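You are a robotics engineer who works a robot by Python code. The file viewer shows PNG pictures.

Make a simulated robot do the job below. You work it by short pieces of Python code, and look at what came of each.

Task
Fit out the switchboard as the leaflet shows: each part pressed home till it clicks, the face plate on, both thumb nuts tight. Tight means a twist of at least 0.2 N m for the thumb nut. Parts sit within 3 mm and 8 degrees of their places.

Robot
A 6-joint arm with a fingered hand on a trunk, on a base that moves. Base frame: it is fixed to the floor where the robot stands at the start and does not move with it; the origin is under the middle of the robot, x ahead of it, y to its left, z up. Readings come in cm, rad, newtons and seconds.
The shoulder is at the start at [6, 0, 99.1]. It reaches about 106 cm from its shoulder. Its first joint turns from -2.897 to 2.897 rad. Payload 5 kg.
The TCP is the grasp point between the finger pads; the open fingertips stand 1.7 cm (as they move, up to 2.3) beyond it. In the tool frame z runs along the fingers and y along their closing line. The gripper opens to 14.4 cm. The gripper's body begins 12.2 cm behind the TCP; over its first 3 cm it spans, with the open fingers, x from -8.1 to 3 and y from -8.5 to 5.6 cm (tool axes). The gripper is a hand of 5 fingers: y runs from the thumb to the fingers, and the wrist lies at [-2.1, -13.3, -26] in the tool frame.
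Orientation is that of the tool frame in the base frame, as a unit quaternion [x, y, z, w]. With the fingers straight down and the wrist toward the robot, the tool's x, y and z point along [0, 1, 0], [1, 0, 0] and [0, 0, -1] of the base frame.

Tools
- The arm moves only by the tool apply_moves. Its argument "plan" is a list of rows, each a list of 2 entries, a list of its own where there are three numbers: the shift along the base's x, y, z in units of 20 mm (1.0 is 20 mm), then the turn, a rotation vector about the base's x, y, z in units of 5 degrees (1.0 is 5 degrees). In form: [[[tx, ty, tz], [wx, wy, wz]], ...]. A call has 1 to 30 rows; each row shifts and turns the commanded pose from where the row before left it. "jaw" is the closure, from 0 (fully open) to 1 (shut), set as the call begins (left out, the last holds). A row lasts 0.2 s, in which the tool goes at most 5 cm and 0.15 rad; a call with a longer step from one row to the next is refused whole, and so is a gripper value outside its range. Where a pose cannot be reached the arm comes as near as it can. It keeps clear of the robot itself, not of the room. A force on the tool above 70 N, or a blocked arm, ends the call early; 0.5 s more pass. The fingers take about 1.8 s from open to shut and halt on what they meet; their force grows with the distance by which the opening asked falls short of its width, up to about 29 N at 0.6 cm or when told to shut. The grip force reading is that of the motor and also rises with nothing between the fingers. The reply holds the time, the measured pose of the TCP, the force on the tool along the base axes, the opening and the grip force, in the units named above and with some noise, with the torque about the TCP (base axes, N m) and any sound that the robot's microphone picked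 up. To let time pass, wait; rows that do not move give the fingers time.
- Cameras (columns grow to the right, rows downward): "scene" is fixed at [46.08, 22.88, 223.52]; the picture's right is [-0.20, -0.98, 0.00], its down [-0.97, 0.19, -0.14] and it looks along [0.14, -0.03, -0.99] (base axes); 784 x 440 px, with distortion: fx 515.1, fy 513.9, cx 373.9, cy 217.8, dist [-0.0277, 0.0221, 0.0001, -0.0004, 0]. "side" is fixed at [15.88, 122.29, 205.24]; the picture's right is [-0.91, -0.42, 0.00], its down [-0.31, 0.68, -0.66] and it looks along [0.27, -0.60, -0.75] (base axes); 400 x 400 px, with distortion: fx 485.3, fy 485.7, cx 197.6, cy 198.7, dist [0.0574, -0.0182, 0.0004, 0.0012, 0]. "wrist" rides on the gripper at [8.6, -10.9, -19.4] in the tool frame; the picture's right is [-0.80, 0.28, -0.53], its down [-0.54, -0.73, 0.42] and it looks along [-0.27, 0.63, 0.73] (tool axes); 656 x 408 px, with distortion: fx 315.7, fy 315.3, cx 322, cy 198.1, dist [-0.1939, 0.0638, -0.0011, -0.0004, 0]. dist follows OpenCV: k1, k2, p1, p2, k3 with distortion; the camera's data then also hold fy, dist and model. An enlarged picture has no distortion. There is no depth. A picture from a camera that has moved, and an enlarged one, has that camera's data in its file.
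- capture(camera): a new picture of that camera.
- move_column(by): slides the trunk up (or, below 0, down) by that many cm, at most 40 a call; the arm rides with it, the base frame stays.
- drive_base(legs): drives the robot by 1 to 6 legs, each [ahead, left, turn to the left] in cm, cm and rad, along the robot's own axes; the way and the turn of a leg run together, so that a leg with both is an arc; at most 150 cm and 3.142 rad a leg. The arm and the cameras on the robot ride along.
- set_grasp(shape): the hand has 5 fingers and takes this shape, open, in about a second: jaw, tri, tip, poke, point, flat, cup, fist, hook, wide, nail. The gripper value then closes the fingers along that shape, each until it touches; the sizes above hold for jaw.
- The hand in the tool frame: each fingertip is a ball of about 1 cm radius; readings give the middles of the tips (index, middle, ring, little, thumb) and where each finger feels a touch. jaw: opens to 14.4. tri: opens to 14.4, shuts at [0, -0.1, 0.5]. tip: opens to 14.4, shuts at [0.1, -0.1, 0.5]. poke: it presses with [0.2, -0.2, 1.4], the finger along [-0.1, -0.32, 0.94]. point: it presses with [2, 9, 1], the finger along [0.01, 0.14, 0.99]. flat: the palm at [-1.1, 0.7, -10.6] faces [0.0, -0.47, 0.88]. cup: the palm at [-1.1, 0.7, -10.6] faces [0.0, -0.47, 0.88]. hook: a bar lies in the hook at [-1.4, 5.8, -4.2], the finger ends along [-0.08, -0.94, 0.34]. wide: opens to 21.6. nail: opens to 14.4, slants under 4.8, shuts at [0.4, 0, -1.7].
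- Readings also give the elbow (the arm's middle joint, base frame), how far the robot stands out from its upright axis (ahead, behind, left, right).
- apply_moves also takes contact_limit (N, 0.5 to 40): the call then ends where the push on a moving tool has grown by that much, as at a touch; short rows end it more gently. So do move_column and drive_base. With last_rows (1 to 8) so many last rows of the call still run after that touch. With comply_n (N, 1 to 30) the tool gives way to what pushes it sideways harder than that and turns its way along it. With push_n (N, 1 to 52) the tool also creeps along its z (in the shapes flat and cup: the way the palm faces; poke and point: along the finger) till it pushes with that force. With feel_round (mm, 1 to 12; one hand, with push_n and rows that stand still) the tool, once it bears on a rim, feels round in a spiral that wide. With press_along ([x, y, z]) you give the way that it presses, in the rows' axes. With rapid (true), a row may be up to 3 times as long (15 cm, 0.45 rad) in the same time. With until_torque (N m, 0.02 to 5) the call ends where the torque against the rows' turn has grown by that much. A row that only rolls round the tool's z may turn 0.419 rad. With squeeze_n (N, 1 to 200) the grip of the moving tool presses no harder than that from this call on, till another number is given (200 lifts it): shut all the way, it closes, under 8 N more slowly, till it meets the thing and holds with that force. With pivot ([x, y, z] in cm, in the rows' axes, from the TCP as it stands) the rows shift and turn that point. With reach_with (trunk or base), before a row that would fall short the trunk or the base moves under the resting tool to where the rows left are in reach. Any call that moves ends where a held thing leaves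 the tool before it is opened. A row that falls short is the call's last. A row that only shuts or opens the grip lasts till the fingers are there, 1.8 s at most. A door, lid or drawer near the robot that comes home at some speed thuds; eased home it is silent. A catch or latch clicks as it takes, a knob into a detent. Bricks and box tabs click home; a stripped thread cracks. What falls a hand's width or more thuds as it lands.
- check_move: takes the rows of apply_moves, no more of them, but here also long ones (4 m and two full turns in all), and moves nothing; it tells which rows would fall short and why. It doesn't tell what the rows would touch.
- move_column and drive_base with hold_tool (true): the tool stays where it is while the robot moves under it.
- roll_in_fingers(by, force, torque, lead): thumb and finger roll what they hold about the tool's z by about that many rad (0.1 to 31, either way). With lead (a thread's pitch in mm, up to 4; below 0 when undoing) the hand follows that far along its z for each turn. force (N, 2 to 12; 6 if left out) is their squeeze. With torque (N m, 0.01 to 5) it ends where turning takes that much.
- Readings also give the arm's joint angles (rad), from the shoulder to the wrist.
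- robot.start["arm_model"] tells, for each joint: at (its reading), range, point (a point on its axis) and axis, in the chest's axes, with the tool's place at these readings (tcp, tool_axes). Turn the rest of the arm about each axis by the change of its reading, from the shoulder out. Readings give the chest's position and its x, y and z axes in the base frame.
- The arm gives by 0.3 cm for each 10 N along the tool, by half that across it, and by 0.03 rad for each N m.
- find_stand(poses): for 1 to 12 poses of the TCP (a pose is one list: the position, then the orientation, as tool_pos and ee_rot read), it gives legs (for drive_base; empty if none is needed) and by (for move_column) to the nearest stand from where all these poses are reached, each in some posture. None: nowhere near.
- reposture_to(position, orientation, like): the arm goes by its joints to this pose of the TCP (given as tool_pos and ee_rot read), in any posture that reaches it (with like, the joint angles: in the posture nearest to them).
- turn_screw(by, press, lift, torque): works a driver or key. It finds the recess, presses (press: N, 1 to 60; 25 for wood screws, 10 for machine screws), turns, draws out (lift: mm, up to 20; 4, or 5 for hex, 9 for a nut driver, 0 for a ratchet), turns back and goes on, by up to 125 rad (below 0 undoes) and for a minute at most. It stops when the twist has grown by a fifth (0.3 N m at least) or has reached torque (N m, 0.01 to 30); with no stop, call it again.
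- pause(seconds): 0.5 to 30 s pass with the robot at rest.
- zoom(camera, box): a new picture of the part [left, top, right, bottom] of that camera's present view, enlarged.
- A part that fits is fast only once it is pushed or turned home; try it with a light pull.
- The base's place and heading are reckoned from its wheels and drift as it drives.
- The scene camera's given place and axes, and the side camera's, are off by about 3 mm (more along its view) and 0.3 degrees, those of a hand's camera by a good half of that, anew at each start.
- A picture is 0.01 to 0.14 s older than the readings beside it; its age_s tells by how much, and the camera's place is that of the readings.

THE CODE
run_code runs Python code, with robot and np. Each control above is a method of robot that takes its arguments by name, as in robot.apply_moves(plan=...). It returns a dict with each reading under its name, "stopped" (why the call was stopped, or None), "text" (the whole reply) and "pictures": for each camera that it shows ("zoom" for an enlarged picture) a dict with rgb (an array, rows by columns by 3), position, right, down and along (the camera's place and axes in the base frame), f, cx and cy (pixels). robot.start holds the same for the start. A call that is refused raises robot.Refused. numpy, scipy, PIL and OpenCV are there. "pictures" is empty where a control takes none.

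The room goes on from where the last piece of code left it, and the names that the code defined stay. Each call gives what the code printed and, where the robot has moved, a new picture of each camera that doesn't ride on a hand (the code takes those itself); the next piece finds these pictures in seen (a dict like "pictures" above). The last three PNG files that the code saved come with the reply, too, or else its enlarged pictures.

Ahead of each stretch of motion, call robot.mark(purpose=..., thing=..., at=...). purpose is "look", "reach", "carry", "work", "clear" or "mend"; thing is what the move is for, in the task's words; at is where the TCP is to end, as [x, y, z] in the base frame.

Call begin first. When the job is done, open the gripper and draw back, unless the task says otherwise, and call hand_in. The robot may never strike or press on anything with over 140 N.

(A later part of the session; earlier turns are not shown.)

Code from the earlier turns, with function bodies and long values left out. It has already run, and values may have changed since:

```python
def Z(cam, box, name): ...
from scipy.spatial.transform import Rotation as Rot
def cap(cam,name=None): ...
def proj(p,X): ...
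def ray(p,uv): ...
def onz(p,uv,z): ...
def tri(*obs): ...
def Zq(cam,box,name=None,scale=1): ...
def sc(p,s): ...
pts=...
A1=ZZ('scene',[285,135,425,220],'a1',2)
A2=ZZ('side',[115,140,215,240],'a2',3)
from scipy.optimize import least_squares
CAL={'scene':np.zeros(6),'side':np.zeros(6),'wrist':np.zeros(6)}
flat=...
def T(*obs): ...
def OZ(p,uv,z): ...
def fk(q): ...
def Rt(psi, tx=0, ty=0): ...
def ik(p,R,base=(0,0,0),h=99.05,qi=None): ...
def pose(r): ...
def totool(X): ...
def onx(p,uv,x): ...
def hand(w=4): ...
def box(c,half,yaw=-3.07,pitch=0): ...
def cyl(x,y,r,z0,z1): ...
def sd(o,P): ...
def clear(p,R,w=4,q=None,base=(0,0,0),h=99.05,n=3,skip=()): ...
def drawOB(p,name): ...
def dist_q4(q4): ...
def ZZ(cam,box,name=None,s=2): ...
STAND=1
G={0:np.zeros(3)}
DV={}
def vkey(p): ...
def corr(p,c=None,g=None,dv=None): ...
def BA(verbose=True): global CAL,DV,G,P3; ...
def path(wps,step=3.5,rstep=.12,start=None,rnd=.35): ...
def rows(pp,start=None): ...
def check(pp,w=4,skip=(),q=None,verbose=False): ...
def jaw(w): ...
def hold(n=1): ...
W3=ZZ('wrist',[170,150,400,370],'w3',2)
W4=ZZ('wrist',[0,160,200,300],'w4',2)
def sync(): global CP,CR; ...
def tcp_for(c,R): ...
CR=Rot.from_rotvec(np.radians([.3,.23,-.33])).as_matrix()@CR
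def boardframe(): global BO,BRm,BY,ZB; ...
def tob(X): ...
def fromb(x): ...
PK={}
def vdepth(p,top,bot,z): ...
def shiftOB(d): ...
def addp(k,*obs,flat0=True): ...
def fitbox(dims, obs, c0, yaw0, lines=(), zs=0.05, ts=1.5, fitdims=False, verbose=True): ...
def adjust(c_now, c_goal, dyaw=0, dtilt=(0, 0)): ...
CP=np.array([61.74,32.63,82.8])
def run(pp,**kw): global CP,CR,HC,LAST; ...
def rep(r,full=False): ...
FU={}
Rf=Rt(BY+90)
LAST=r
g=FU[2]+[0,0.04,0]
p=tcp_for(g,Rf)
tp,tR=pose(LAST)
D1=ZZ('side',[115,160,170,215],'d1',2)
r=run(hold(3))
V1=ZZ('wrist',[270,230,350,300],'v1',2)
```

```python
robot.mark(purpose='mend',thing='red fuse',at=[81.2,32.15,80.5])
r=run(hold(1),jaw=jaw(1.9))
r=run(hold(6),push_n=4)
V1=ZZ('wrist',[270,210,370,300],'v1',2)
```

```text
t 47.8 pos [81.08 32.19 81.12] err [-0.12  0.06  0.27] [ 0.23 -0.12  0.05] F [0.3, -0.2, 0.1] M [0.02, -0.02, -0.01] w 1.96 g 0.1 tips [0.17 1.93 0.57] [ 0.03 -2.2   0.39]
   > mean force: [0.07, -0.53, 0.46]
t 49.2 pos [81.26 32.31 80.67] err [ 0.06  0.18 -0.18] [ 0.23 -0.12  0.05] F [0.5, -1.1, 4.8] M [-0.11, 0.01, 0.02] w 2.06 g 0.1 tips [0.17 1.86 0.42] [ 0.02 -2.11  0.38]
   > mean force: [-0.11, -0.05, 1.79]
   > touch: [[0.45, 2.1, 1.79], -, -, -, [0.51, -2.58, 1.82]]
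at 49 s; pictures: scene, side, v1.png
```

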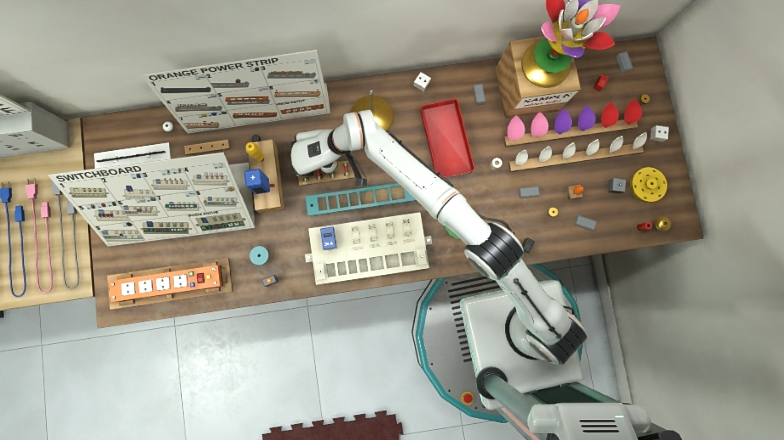

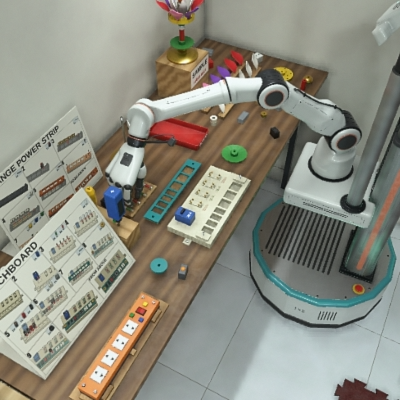

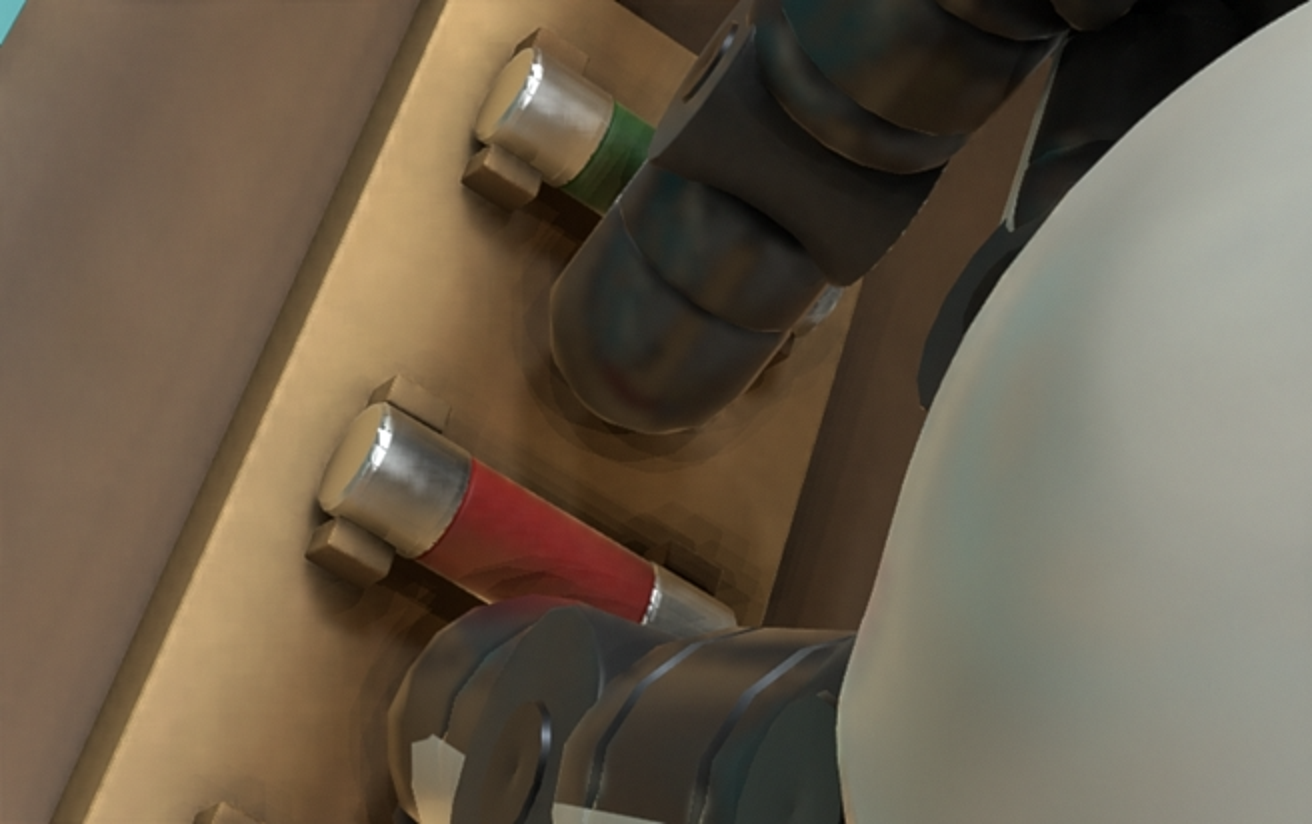

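```python
print('band',OZ(V1,(552,552),79.42))
ABS={'rackFR':78.88,'rackNR':78.88}
TIPOBS=[(W3,(817,274),np.array([0,3.74,.63]))]
import inspect
CAMT=np.array([8.6,-10.9,-19.4])
def BA(verbose=True):
    global CAL,P3,G,DV
    keys=list(pts); X0=np.array([P3[k] if k in P3 else T(*pts[k]) for k in keys])
    cams=['scene','side','wrist']
    sig={'scene':np.array([.3,.3,.6,.3,.3,.3]),'side':np.array([.3,.3,.6,.3,.3,.3]),'wrist':np.array([.17,.17,.3,.17,.17,.17])}
    views={}
    for i,k in enumerate(keys):
        for p,uv in pts[k]: views.setdefault(id(p),[p,[],[]]); views[id(p)][1].append(i); views[id(p)][2].append(uv)
    vk=sorted({vkey(v[0]) for v in views.values() if v[0]['cam']=='wrist'})
    st=sorted({v[0].get('stand',0) for v in views.values()}-{STAND})
    n0=18; n1=n0+3*len(st); n2=n1+6*len(vk)
    def un(x): return {n:x[6*i:6*i+6] for i,n in enumerate(cams)},{s:x[n0+3*i:n0+3*i+3] for i,s in enumerate(st)},{k:x[n1+6*i:n1+6*i+6] for i,k in enumerate(vk)},x[n2:].reshape(-1,3)
    def f(x,det=False):
        c,g,dv,X=un(x); res=[]; D=[]
        for p,ii,uv in views.values():
            q=corr(p,c[p['cam']],g.get(p.get('stand',0),np.zeros(3)),dv.get(vkey(p),np.zeros(6))); e=proj(q,X[ii])-np.array(uv)
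            d=((X[ii]-q['position'])@q['along'])[:,None]
            e=e*d/p['f']
            res.append((e/(0.025 if p['cam']=='wrist' else .04)).ravel()); D+= [(keys[i],p['cam'],ee) for i,ee in zip(ii,e)]
        for n in cams: res.append(c[n]/sig[n])
        for v in g.values(): res.append(v/np.array([.7,.7,.7]))
        for v in dv.values(): res.append(v/np.array([.04,.04,.04,.07,.07,.07]))
        for gg in flat:
            z=np.array([X[keys.index(k),2] for k in gg]); res.append((z-z.mean())/0.02)
        res.append(np.array([(X[keys.index(k),2]-z)/.07 for k,z in ABS.items()]))
        return D if det else np.concatenate(res)
    x0=np.r_[np.concatenate([CAL[n] for n in cams]),np.concatenate([G.get(s,np.zeros(3)) for s in st]),np.concatenate([DV.get(k,np.zeros(6)) for k in vk]),X0.ravel()]
    s=least_squares(f,x0,loss='soft_l1',f_scale=2,max_nfev=15)
    CAL,G,DV,X=un(s.x); P3=dict(zip(keys,X))
    if verbose:
        print(CAL,G); 
        for k,c,e in f(s.x,True):
            if np.linalg.norm(e)>0.1: print('big',k,c,e)
BA(); boardframe(); print(BO,BY,P3['rackFR'],P3['brkNLb'])
for k,o in {1:[(A1,(261,414)),(A2,(162,826))],2:[(A1,(403,393)),(W4,(350,330)),(A2,(237,733))],3:[(A1,(547,372)),(W4,(699,423)),(A2,(312,643))],4:[(A1,(691,351)),(W4,(1003,503)),(A2,(385,550))]}.items():
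    FU[k]=T(*o); print(k,FU[k])
R0=Rt(BY)
pg=tcp_for(FU[2],R0)
pp=path([(CP+[0,0,2.0],CR),(np.r_[pg[:2],83.5],Rt(40)),(np.r_[pg[:2],82.6],R0)],step=1.5,rstep=.14)
check(pp,4.9); print(robot.check_move(plan=rows(pp))['text'].split('\n')[0])
```

```text
band [81.24 32.13 79.42]
{'scene': array([ 0.34,  0.12,  0.43, -0.24, -0.27,  0.31]), 'side': array([-0.07, -0.25, -0.3 , -0.17, -0.11,  0.11]), 'wrist': array([-0.32, -0.14, -0.19, -0.21,  0.16,  0.05])} {0: array([ 0.01, -0.25,  0.08])}
big boxNL scene [0.12 0.01]
[57.09 22.35 80.29] -3.104146969011495 [83.07 21.97 78.89] [79.59 15.49 78.08]
1 [81.38 36.01 79.44]
2 [81.16 32.09 79.41]
3 [80.95 28.12 79.33]
4 [80.71 24.12 79.47]
rows 14 ikerr 0.00 maxdq 0.26 min|q6| 0.74 qend [-0.87  0.69  1.12 -0.93  1.17  0.86] [(3.7, 'table', 'idx', (81, 32, 81)), (3.8, 'blue', 'cam', (81, 32, 83)), (4.7, 'stand', 'curl', (81, 32, 81)), (5.1, 'bluetrig', 'idx', (81, 32, 81))]
every row is in reach
at 49 s; pictures: scene, side
```

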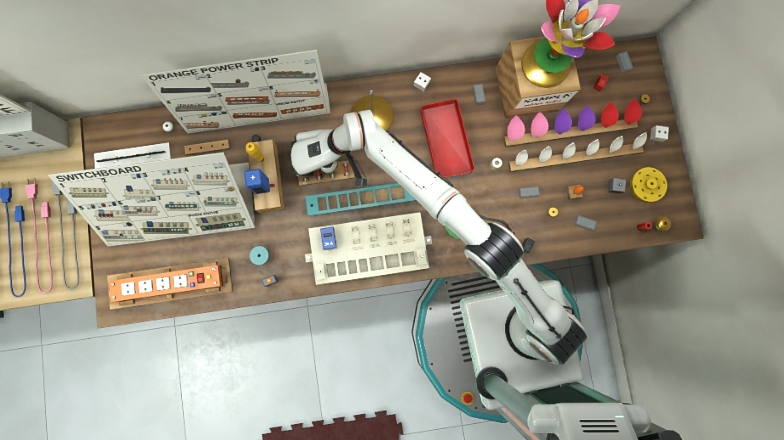

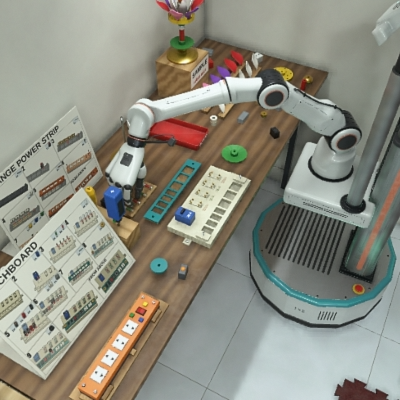

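```python
def camproj(c,X=np.array([-.6,5.0,23.7])):
    Y=Rot.from_rotvec(np.radians(c[3:])).as_matrix().T@(X-c[:3]); return Y[:2]/Y[2]*23.7
TIPT=camproj(np.array([-0.2,-0.16,-0.3,-0.22,0.18,0.07]))+[-0.04,0.0]
def BA(verbose=True):
    global CAL,P3,G,DV
    keys=list(pts); X0=np.array([P3[k] if k in P3 else T(*pts[k]) for k in keys])
    cams=['scene','side','wrist']
    sig={'scene':np.array([.3,.3,.6,.3,.3,.3]),'side':np.array([.3,.3,.6,.3,.3,.3]),'wrist':np.array([.17,.17,.3,.17,.17,.17])}
    views={}
    for i,k in enumerate(keys):
        for p,uv in pts[k]: views.setdefault(id(p),[p,[],[]]); views[id(p)][1].append(i); views[id(p)][2].append(uv)
    vk=sorted({vkey(v[0]) for v in views.values() if v[0]['cam']=='wrist'})
    st=sorted({v[0].get('stand',0) for v in views.values()}-{STAND})
    n0=18; n1=n0+3*len(st); n2=n1+6*len(vk)
    def un(x): return {n:x[6*i:6*i+6] for i,n in enumerate(cams)},{s:x[n0+3*i:n0+3*i+3] for i,s in enumerate(st)},{k:x[n1+6*i:n1+6*i+6] for i,k in enumerate(vk)},x[n2:].reshape(-1,3)
    def f(x,det=False):
        c,g,dv,X=un(x); res=[]; D=[]
        for p,ii,uv in views.values():
            q=corr(p,c[p['cam']],g.get(p.get('stand',0),np.zeros(3)),dv.get(vkey(p),np.zeros(6))); e=proj(q,X[ii])-np.array(uv)
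            d=((X[ii]-q['position'])@q['along'])[:,None]
            e=e*d/p['f']
            res.append((e/(0.025 if p['cam']=='wrist' else .04)).ravel()); D+= [(keys[i],p['cam'],ee) for i,ee in zip(ii,e)]
        for n in cams: res.append(c[n]/sig[n])
        for v in g.values(): res.append(v/np.array([.7,.7,.7]))
        for v in dv.values(): res.append(v/np.array([.06,.06,.06,.1,.1,.1]))
        for gg in flat:
            z=np.array([X[keys.index(k),2] for k in gg]); res.append((z-z.mean())/0.02)
        res.append(np.array([(X[keys.index(k),2]-z)/.07 for k,z in ABS.items()]))
        res.append((camproj(c['wrist'])-TIPT)/.03)
        return D if det else np.concatenate(res)
    x0=np.r_[np.concatenate([CAL[n] for n in cams]),np.concatenate([G.get(s,np.zeros(3)) for s in st]),np.concatenate([DV.get(k,np.zeros(6)) for k in vk]),X0.ravel()]
    s=least_squares(f,x0,loss='soft_l1',f_scale=2,max_nfev=15)
    CAL,G,DV,X=un(s.x); P3=dict(zip(keys,X))
    if verbose:
        print(CAL,G); 
        for k,c,e in f(s.x,True):
            if np.linalg.norm(e)>0.1: print('big',k,c,e)
BA(); boardframe(); print(BO,BY,P3['rackFR'],P3['brkNLb'],camproj(CAL['wrist'])-TIPT,list(DV.values()))
for k,o in {1:[(A1,(261,414)),(A2,(162,826))],2:[(A1,(403,393)),(W4,(350,330)),(A2,(237,733))],3:[(A1,(547,372)),(W4,(699,423)),(A2,(312,643))],4:[(A1,(691,351)),(W4,(1003,503)),(A2,(385,550))]}.items():
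    FU[k]=T(*o); print(k,FU[k])
R0=Rt(BY); pg=tcp_for(FU[2],R0)
r=run(path([(CP+[0,0,1.5],CR)],step=1.0))
pp=path([(np.r_[pg[:2],83.2],Rt(40)),(np.r_[pg[:2],82.5],R0)],step=1.5,rstep=.14)
r=run(pp,jaw=jaw(4.7))
V1=ZZ('wrist',[250,200,380,320],'v1',2)
```

```text
{'scene': array([ 0.34,  0.1 ,  0.27, -0.22, -0.26,  0.28]), 'side': array([-0.05, -0.28, -0.45, -0.16, -0.13,  0.09]), 'wrist': array([-0.17, -0.14, -0.22, -0.2 ,  0.15,  0.05])} {0: array([ 0.  , -0.27,  0.03])}
big boxNL scene [0.12 0.  ]
[57.13 22.29 80.33] -3.119368835010718 [83.14 21.91 78.91] [79.65 15.42 78.12] [0.02 0.  ] [array([ 0.01, -0.03, -0.03,  0.06,  0.01, -0.02]), array([-0.02,  0.01,  0.04, -0.12,  0.08,  0.04]), array([-0.09,  0.04,  0.01, -0.02, -0.11, -0.03]), array([-0.02, -0.04, -0.02,  0.02, -0.02,  0.05])]
1 [81.44 35.97 79.47]
2 [81.22 32.05 79.46]
3 [81.01 28.07 79.38]
4 [80.77 24.06 79.51]
t 50.1 pos [81.16 32.29 82.01] err [-0.04  0.16 -0.16] [-0.   -0.11  0.05] F [0.5, -0.2, 0.0] M [0.02, -0.03, -0.02] w 1.75 g 0.0 tips [0.11 2.   0.78] [ 0.02 -2.11  0.38]
t 53.1 pos [81.31 32.03 82.3 ] err [-0.03  0.02 -0.2 ] [0.08 0.08 0.2 ] F [0.1, 0.0, 0.7] M [0.01, -0.01, 0.04] w 4.82 g 0.1 tips [0.03 3.4  0.48] [ 0.02 -3.61  0.47]
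at 53 s; pictures: scene, side, v1.png
```

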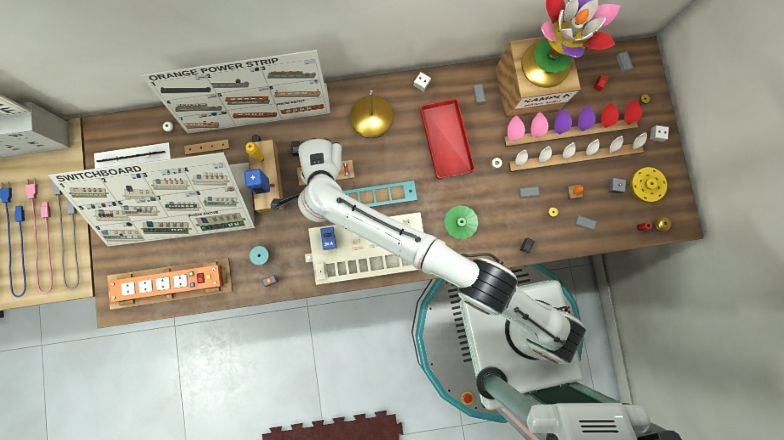

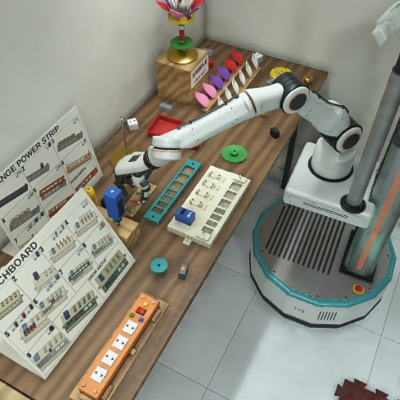

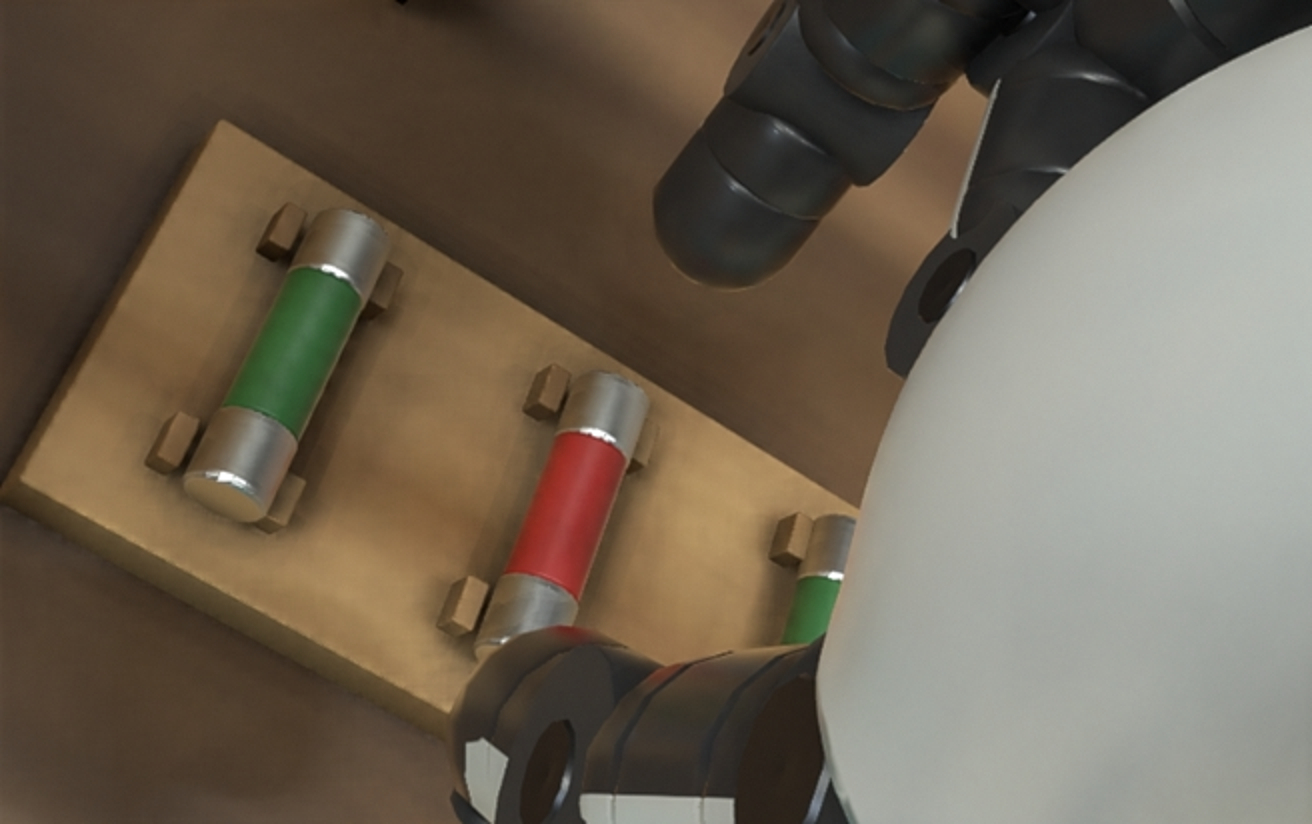

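```python
def raw(p): return corr(p,dv=np.zeros(6))
def band(p,c4,z):
    X=np.array([onz(raw(p),u,z) for u in c4]); d=X[0]+X[1]-X[2]-X[3]
    return X.mean(0),np.degrees(np.arctan2(d[1],d[0])),np.linalg.norm(d)/2
c,y,L=band(V1,[(558,433),(629,461),(578,600),(505,572)],79.43); print(c,y,L)
c1,y1,L=band(V1,[(288,267),(363,298),(299,440),(222,406)],79.43); print(c1,y1,L)
def goal(p,R):
    # commanded pose that should bring the measured pose to (p,R)
    tp,tR=pose(LAST); return np.array(p)+(CP-tp), R
PINCH=np.array([0.08,-0.22,0.5])
p=tcp_for(c,R0); p[2]=80.27; p,R=goal(p,R0)
r=run(path([(p,R0)],step=.8))
r=run(hold(6),jaw=1,squeeze_n=4)
V1=ZZ('wrist',[270,210,370,310],'v1',2)
```

```text
[81.18 31.79 79.43] -3.3940138753131794 1.9602817974295004
[81.44 35.83 79.43] -1.9310367505098012 1.9828402279506419
t 54.0 pos [81.37 31.75 80.32] err [-0.06  0.07 -0.15] [-0.08  0.08 -0.04] F [-0.3, -0.8, 0.2] M [0.0, 0.0, -0.02] w 4.82 g 0.1 tips [0.03 3.4  0.48] [ 0.02 -3.61  0.47]
   > touch: [-, -, -, -, [0.0, -2.95, 1.33]]
t 55.8 pos [81.46 31.77 80.42] err [ 0.03  0.09 -0.05] [-0.08  0.08 -0.04] F [-0.3, 0.2, 2.8] M [0.03, 0.03, 0.01] w 3.72 g 3.8 tips [-0.02  2.53  0.49] [-0.06 -3.16  0.45]
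   > mean force: [-0.07, 0.09, 1.76]
   > touch: [[0.02, 1.94, 0.77], -, -, -, [-0.02, -2.43, 0.88]]
at 56 s; pictures: scene, side, v1.png
```

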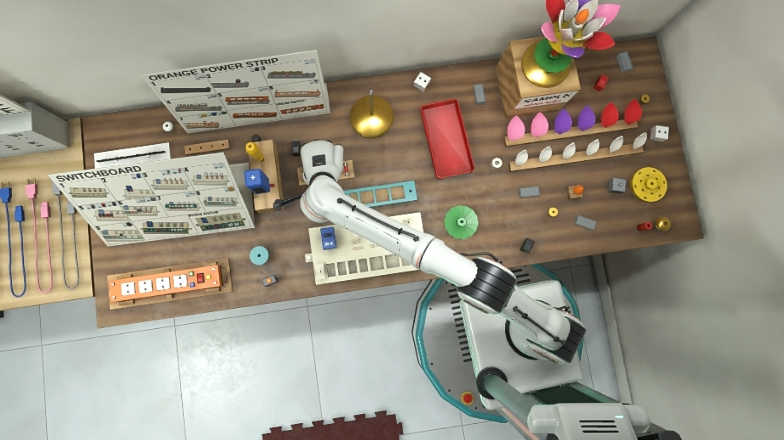

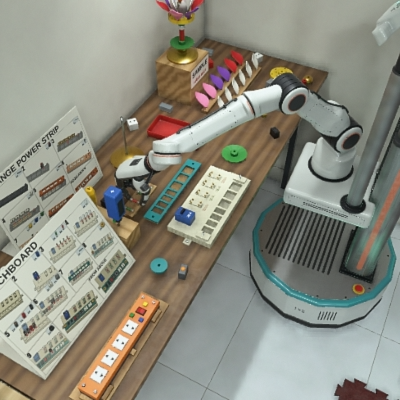

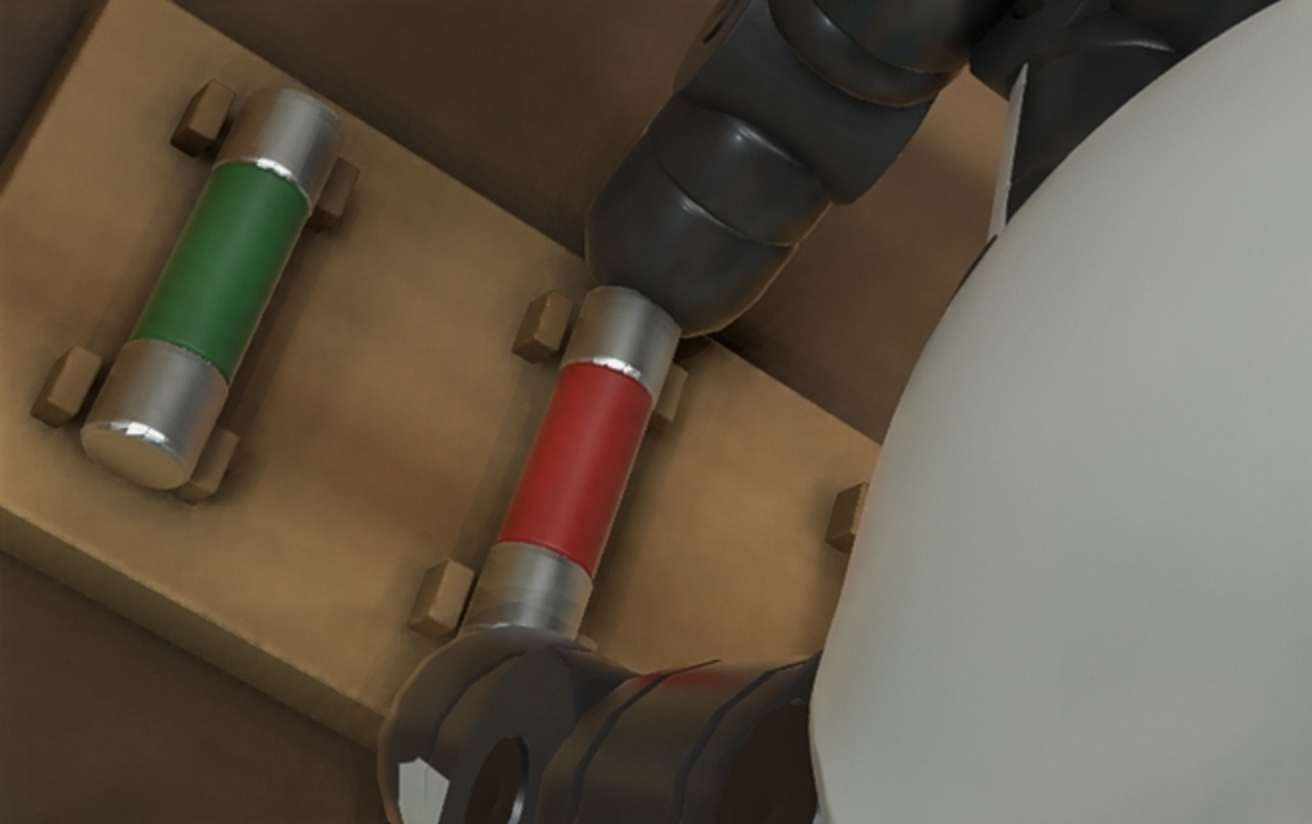

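```python
Vg=V1; cg,yg,L=band(Vg,[(561,363),(657,398),(593,580),(496,542)],79.43); tp,tR=pose(LAST); print('in hand',totool(cg),yg)
h1=fromb(PK['f1']*[1,1,0])
robot.mark(purpose='carry',thing='red fuse',at=[float(h1[0]),float(h1[1]),82.3])
r=run(path([(CP+[0,0,2.5],CR)],step=.8))
if r['width']>3.2:
    p=tcp_for(h1,R0); p[2]=83.6
    pp=path([((76,27,86),R0),(p+[3,0,2.2],R0),(p,R0)],step=2.2); check(pp,3.8)
    r=run(pp)
V1=ZZ('wrist',[260,210,380,320],'v1',2)
D1=ZZ('side',[170,175,220,225],'d1',2)
```

```text
in hand [ 0.19 -0.09  0.99] -3.591352991001481
t 57.2 pos [81.33 31.65 82.77] err [-0.1  -0.03 -0.2 ] [-0.08  0.08 -0.12] F [-0.1, 0.9, 0.0] M [0.0, -0.01, 0.02] w 3.74 g 3.8 tips [-0.02  2.53  0.49] [-0.06 -3.16  0.45]
   > touch: [[0.03, 1.7, 0.51], -, -, -, [-0.07, -2.07, 0.47]]
rows 12 ikerr 0.00 maxdq 0.09 min|q6| 1.12 qend [-1.08  0.2   1.82 -1.04  1.12  1.22] [(3.6, 'board', 'idx', (62, 25, 84)), (5.0, 'blue', 'cam', (81, 31, 83)), (5.6, 'table', 'idx', (81, 31, 83)), (8.7, 'bluetrig', 'thumb', (81, 31, 83))]
t 60.1 pos [61.49 25.05 83.26] err [-0.09  0.1  -0.34] [-0.17 -0.16 -0.2 ] F [0.3, 0.2, -0.7] M [0.01, 0.0, -0.02] w 3.74 g 4.0 tips [-0.02  2.53  0.49] [-0.06 -3.16  0.45]
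   > touch: [[0.01, 1.72, 0.5], -, -, -, [-0.02, -2.12, 0.42]]
at 60 s; pictures: scene, side, v1.png, d1.png
```

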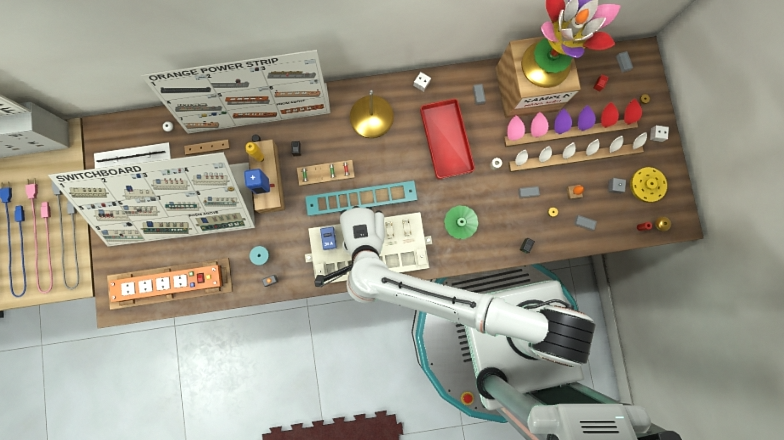

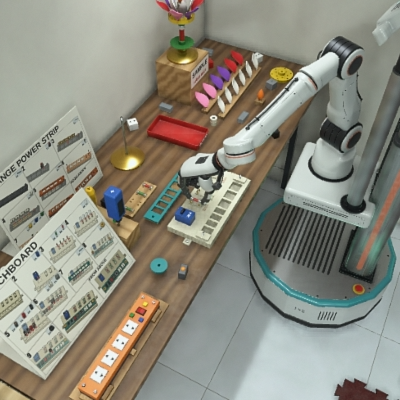

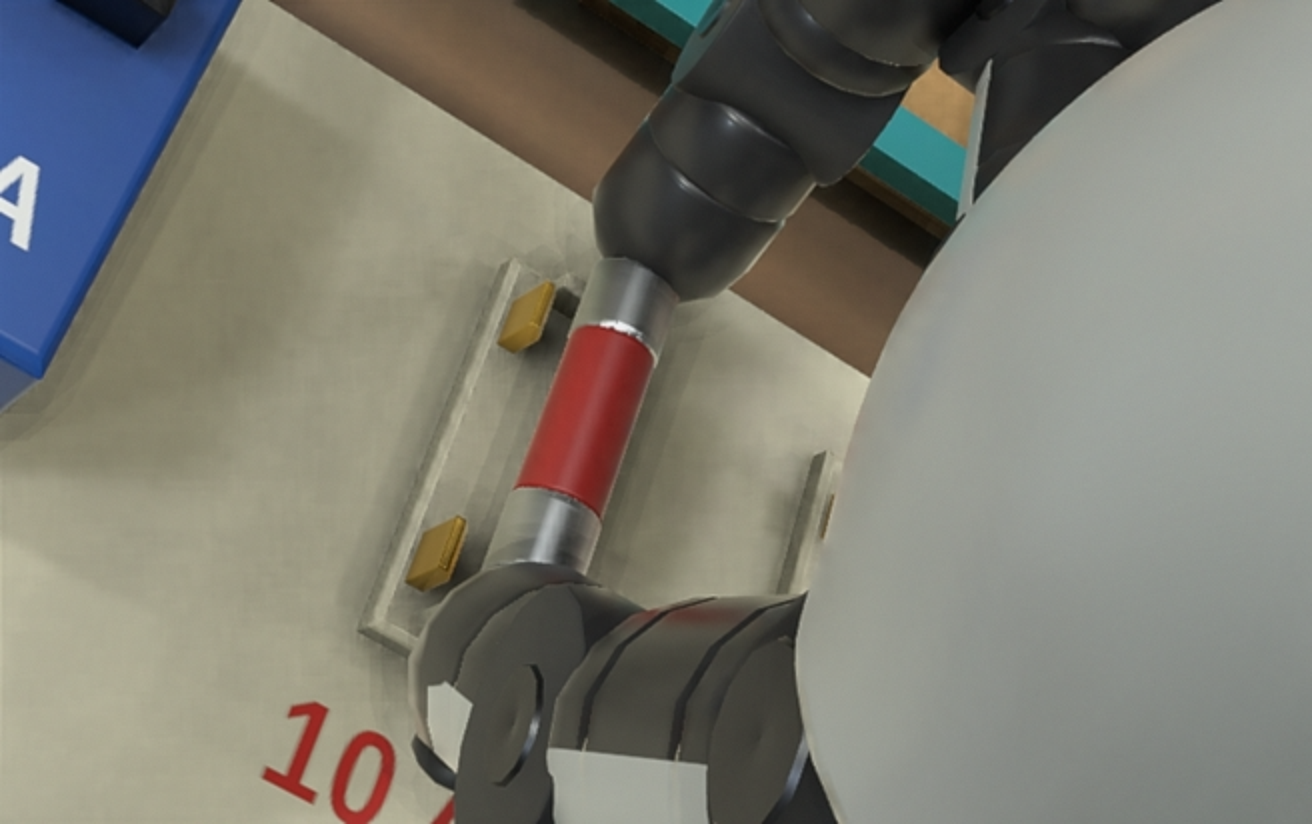

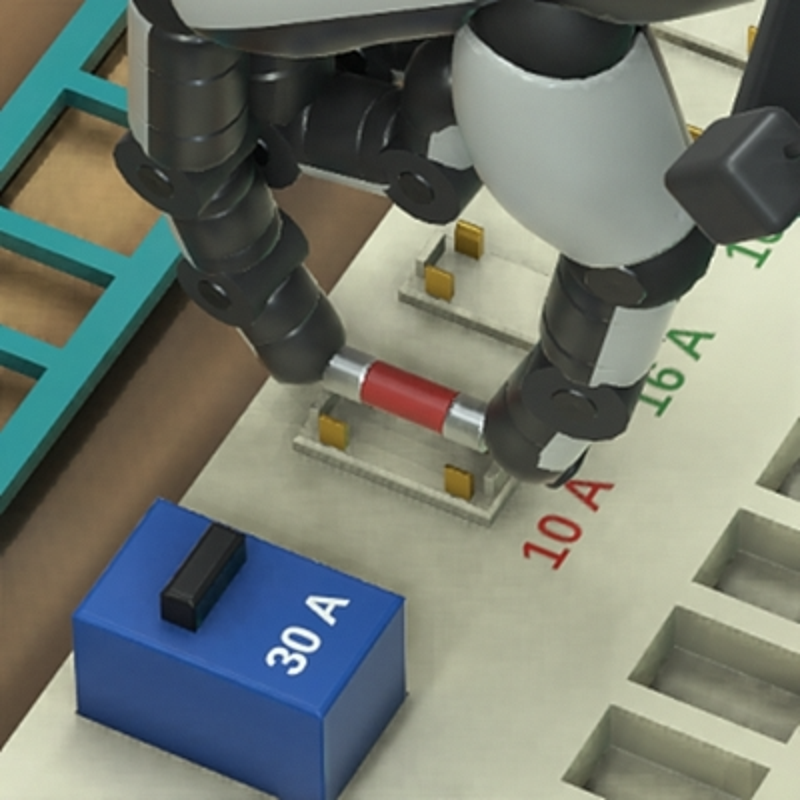

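```python
tp,tR=pose(LAST)
c,y,L=band(V1,[(572,326),(657,360),(601,517),(514,487)],tp[2]-.99); print('fuse',tob(c),y-BY,L,totool(c))
a=onz(raw(V1),(513,259),ZB+.3); b=onz(raw(V1),(360,628),ZB+.25); print('plate',tob(a),tob(b),'nominal',PK['f1'])
print('clips',tob(onz(raw(V1),(543,300),ZB+1.3)),tob(onz(raw(V1),(454,540),ZB+1.3)))
print('side',tob(OZ(D1,(408,398),tp[2]-.99)),tob(OZ(D1,(490,517),ZB+.3)),tob(OZ(D1,(293,437),ZB+.3)))
print('tri',tob(T((V1,(586,422)),(D1,(408,398)))))
```

```text
fuse [4.29 3.2  1.94] -0.48433855614437027 1.9873401744639356 [0.22 0.08 0.99]
plate [6.49 4.08 0.3 ] [1.75 4.15 0.25] nominal [4.08 2.97 0.2 ]
clips [5.65 3.93 1.3 ] [2.65 3.91 1.3 ]
side [4.16 3.04 1.94] [1.76 3.91 0.3 ] [6.49 3.88 0.3 ]
tri [3.94 3.47 2.53]
at 60 s; pictures: none, as the robot has not moved
```

```python
robot.mark(purpose='work',thing='red fuse',at=[61.4,25.0,82.1])
p=CP+BRm@[-.1,-.05,0]
r=run(path([(p+[0,0,-.3],CR),(p+[0,0,-1.3],CR)],step=.2),contact_limit=3)
V1=ZZ('wrist',[270,220,370,310],'v1',2)
D1=ZZ('side',[180,190,212,222],'d1',2)
```

```text
t 62.1 pos [61.33 24.89 82.77] err [-0.15 -0.01  0.  ] [-0.16  0.   -0.12] F [-0.1, -0.5, 2.2] M [0.0, -0.03, 0.02] w 3.8 g 4.0 tips [-0.02  2.53  0.49] [-0.07 -2.98  0.33]
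   > touch: [[0.02, 1.89, 0.76], -, -, -, [0.03, -2.07, 0.41]]
   > stopped in row 7: the force on the tool changed by as much as was asked; the commanded pose now lies on the row's line, as far along as the tool got
at 62 s; pictures: scene, side, v1.png, d1.png
```

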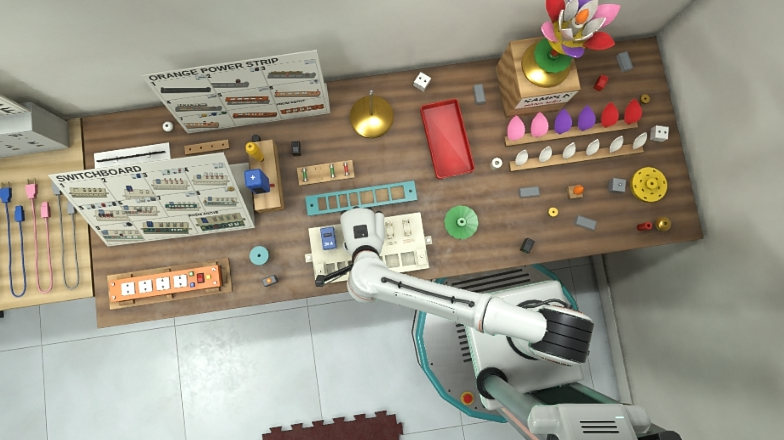

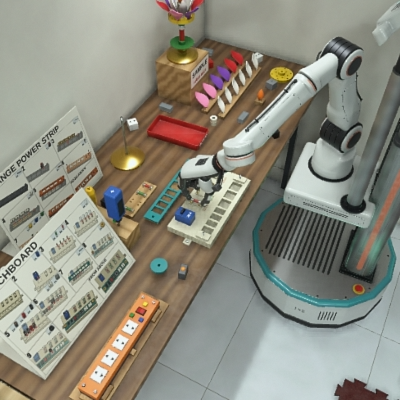

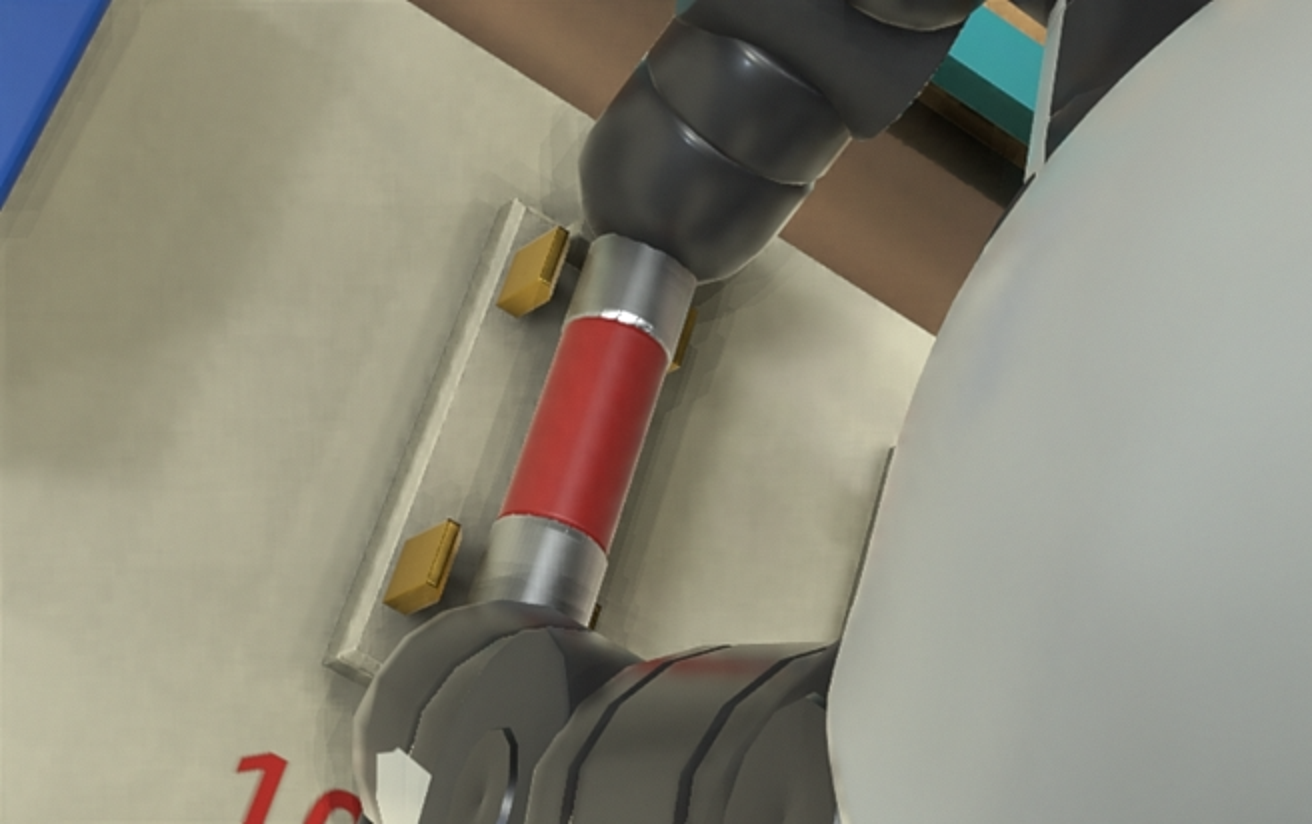

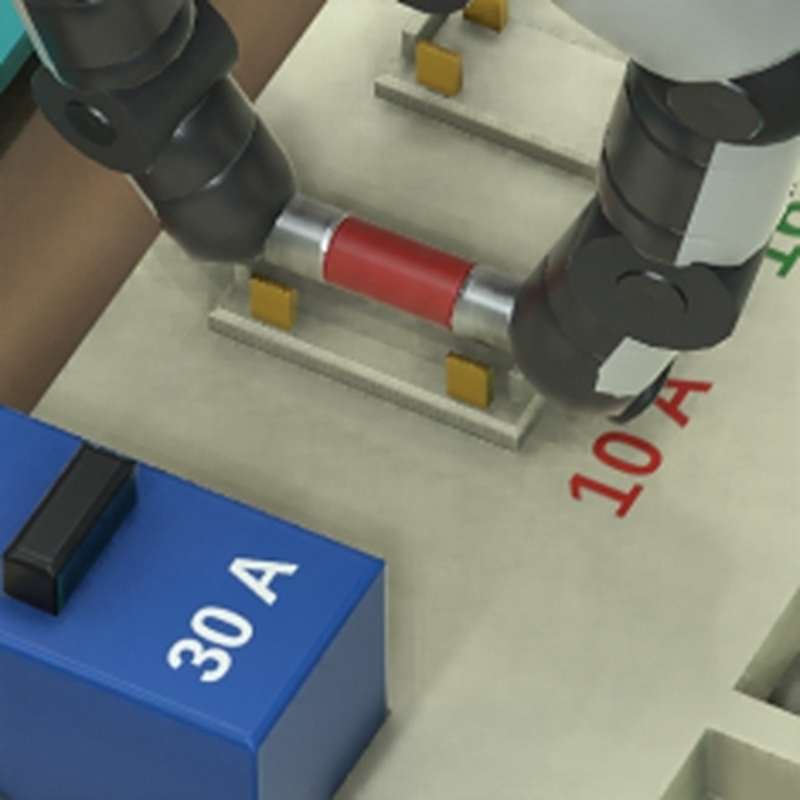

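```python
r=run(hold(1),jaw=jaw(4.5))
r=run(path([(CP+[0,0,1.4],CR)],step=.8))
V1=ZZ('wrist',[260,220,370,320],'v1',2)
D1=ZZ('side',[180,190,212,222],'d1',2)
```

```text
t 63.4 pos [61.32 24.88 82.72] err [-0.16 -0.02 -0.05] [-0.24  0.09 -0.12] F [-0.1, 0.4, 0.2] M [0.01, 0.01, -0.01] w 4.77 g 0.1 tips [0.   3.17 0.43] [-0.03 -3.4   0.41]
   > mean force: [0.1, 0.14, 0.73]
t 64.3 pos [61.32 24.91 83.96] err [-0.16  0.01 -0.21] [-0.24  0.09 -0.2 ] F [-0.8, 0.0, -0.1] M [0.02, -0.03, 0.0] w 5.0 g 0.2 tips [0.04 3.38 0.52] [-0.03 -3.4   0.41]
at 64 s; pictures: scene, side, v1.png, d1.png
```

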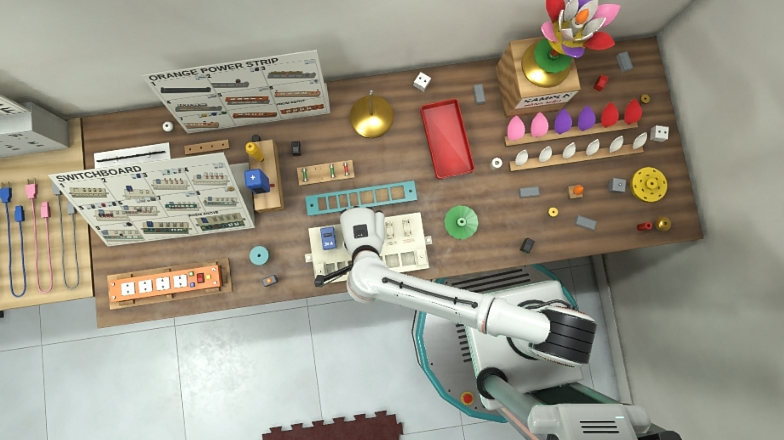

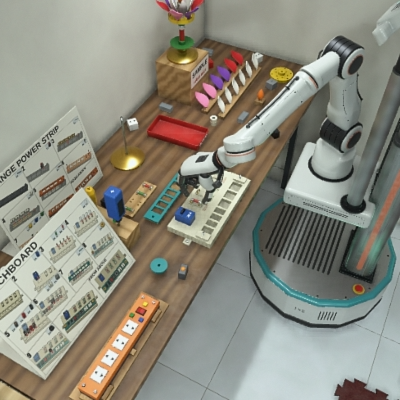

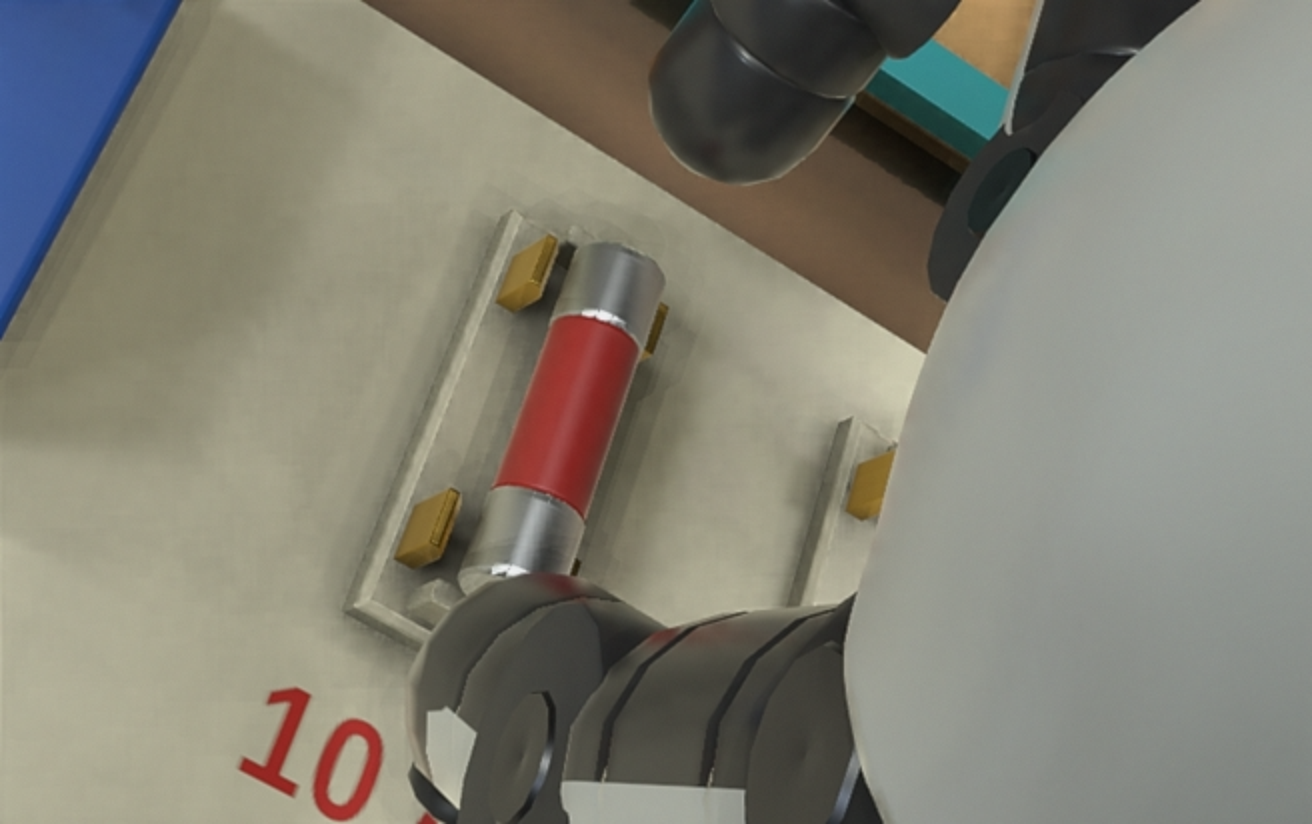

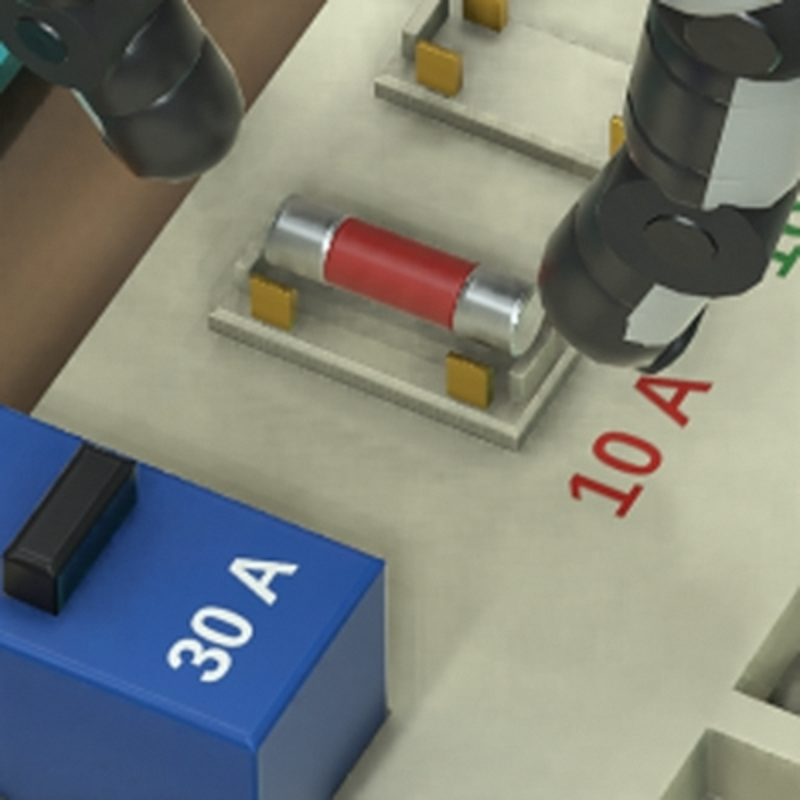

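```python
r=run(path([(CP+[0.05,0.1,.55],CR)],step=.6))
r=run(hold(1),jaw=jaw(0.4))
r=run(path([(CP+[0,0,-1.7],CR)],step=.2),contact_limit=12)
V1=ZZ('wrist',[260,220,370,320],'v1',2)
D1=ZZ('side',[180,190,212,222],'d1',2)
```

```text
t 64.8 pos [61.29 25.05 84.54] err [-0.24  0.05 -0.18] [-0.24  0.09 -0.12] F [0.1, -0.5, 1.0] M [0.01, -0.01, -0.01] w 5.0 g 0.0 tips [0.04 3.38 0.52] [-0.03 -3.4   0.41]
t 66.5 pos [61.29 25.05 84.51] err [-0.24  0.05 -0.21] [-0.24  0.09 -0.12] F [-0.1, 0.7, -0.8] M [-0.01, -0.01, -0.02] w 0.54 g 0.1 tips [0.23 1.26 0.58] [-0.01 -1.33  0.46]
   > mean force: [-0.07, 0.14, -0.05]
t 68.7 pos [61.5  25.09 84.13] err [-0.03  0.09  0.  ] [0.01 0.32 0.04] F [-1.3, 0.9, 3.0] M [-0.02, 0.06, -0.04] w 0.48 g 0.0 tips [0.23 1.26 0.58] [-0.03 -1.45  0.44]
   > touch: [-, -, -, -, [-0.09, -1.9, 1.72]]
   > stopped in row 8: the force on the tool changed by as much as was asked; the commanded pose now lies on the row's line, as far along as the tool got
at 69 s; pictures: scene, side, v1.png, d1.png
```

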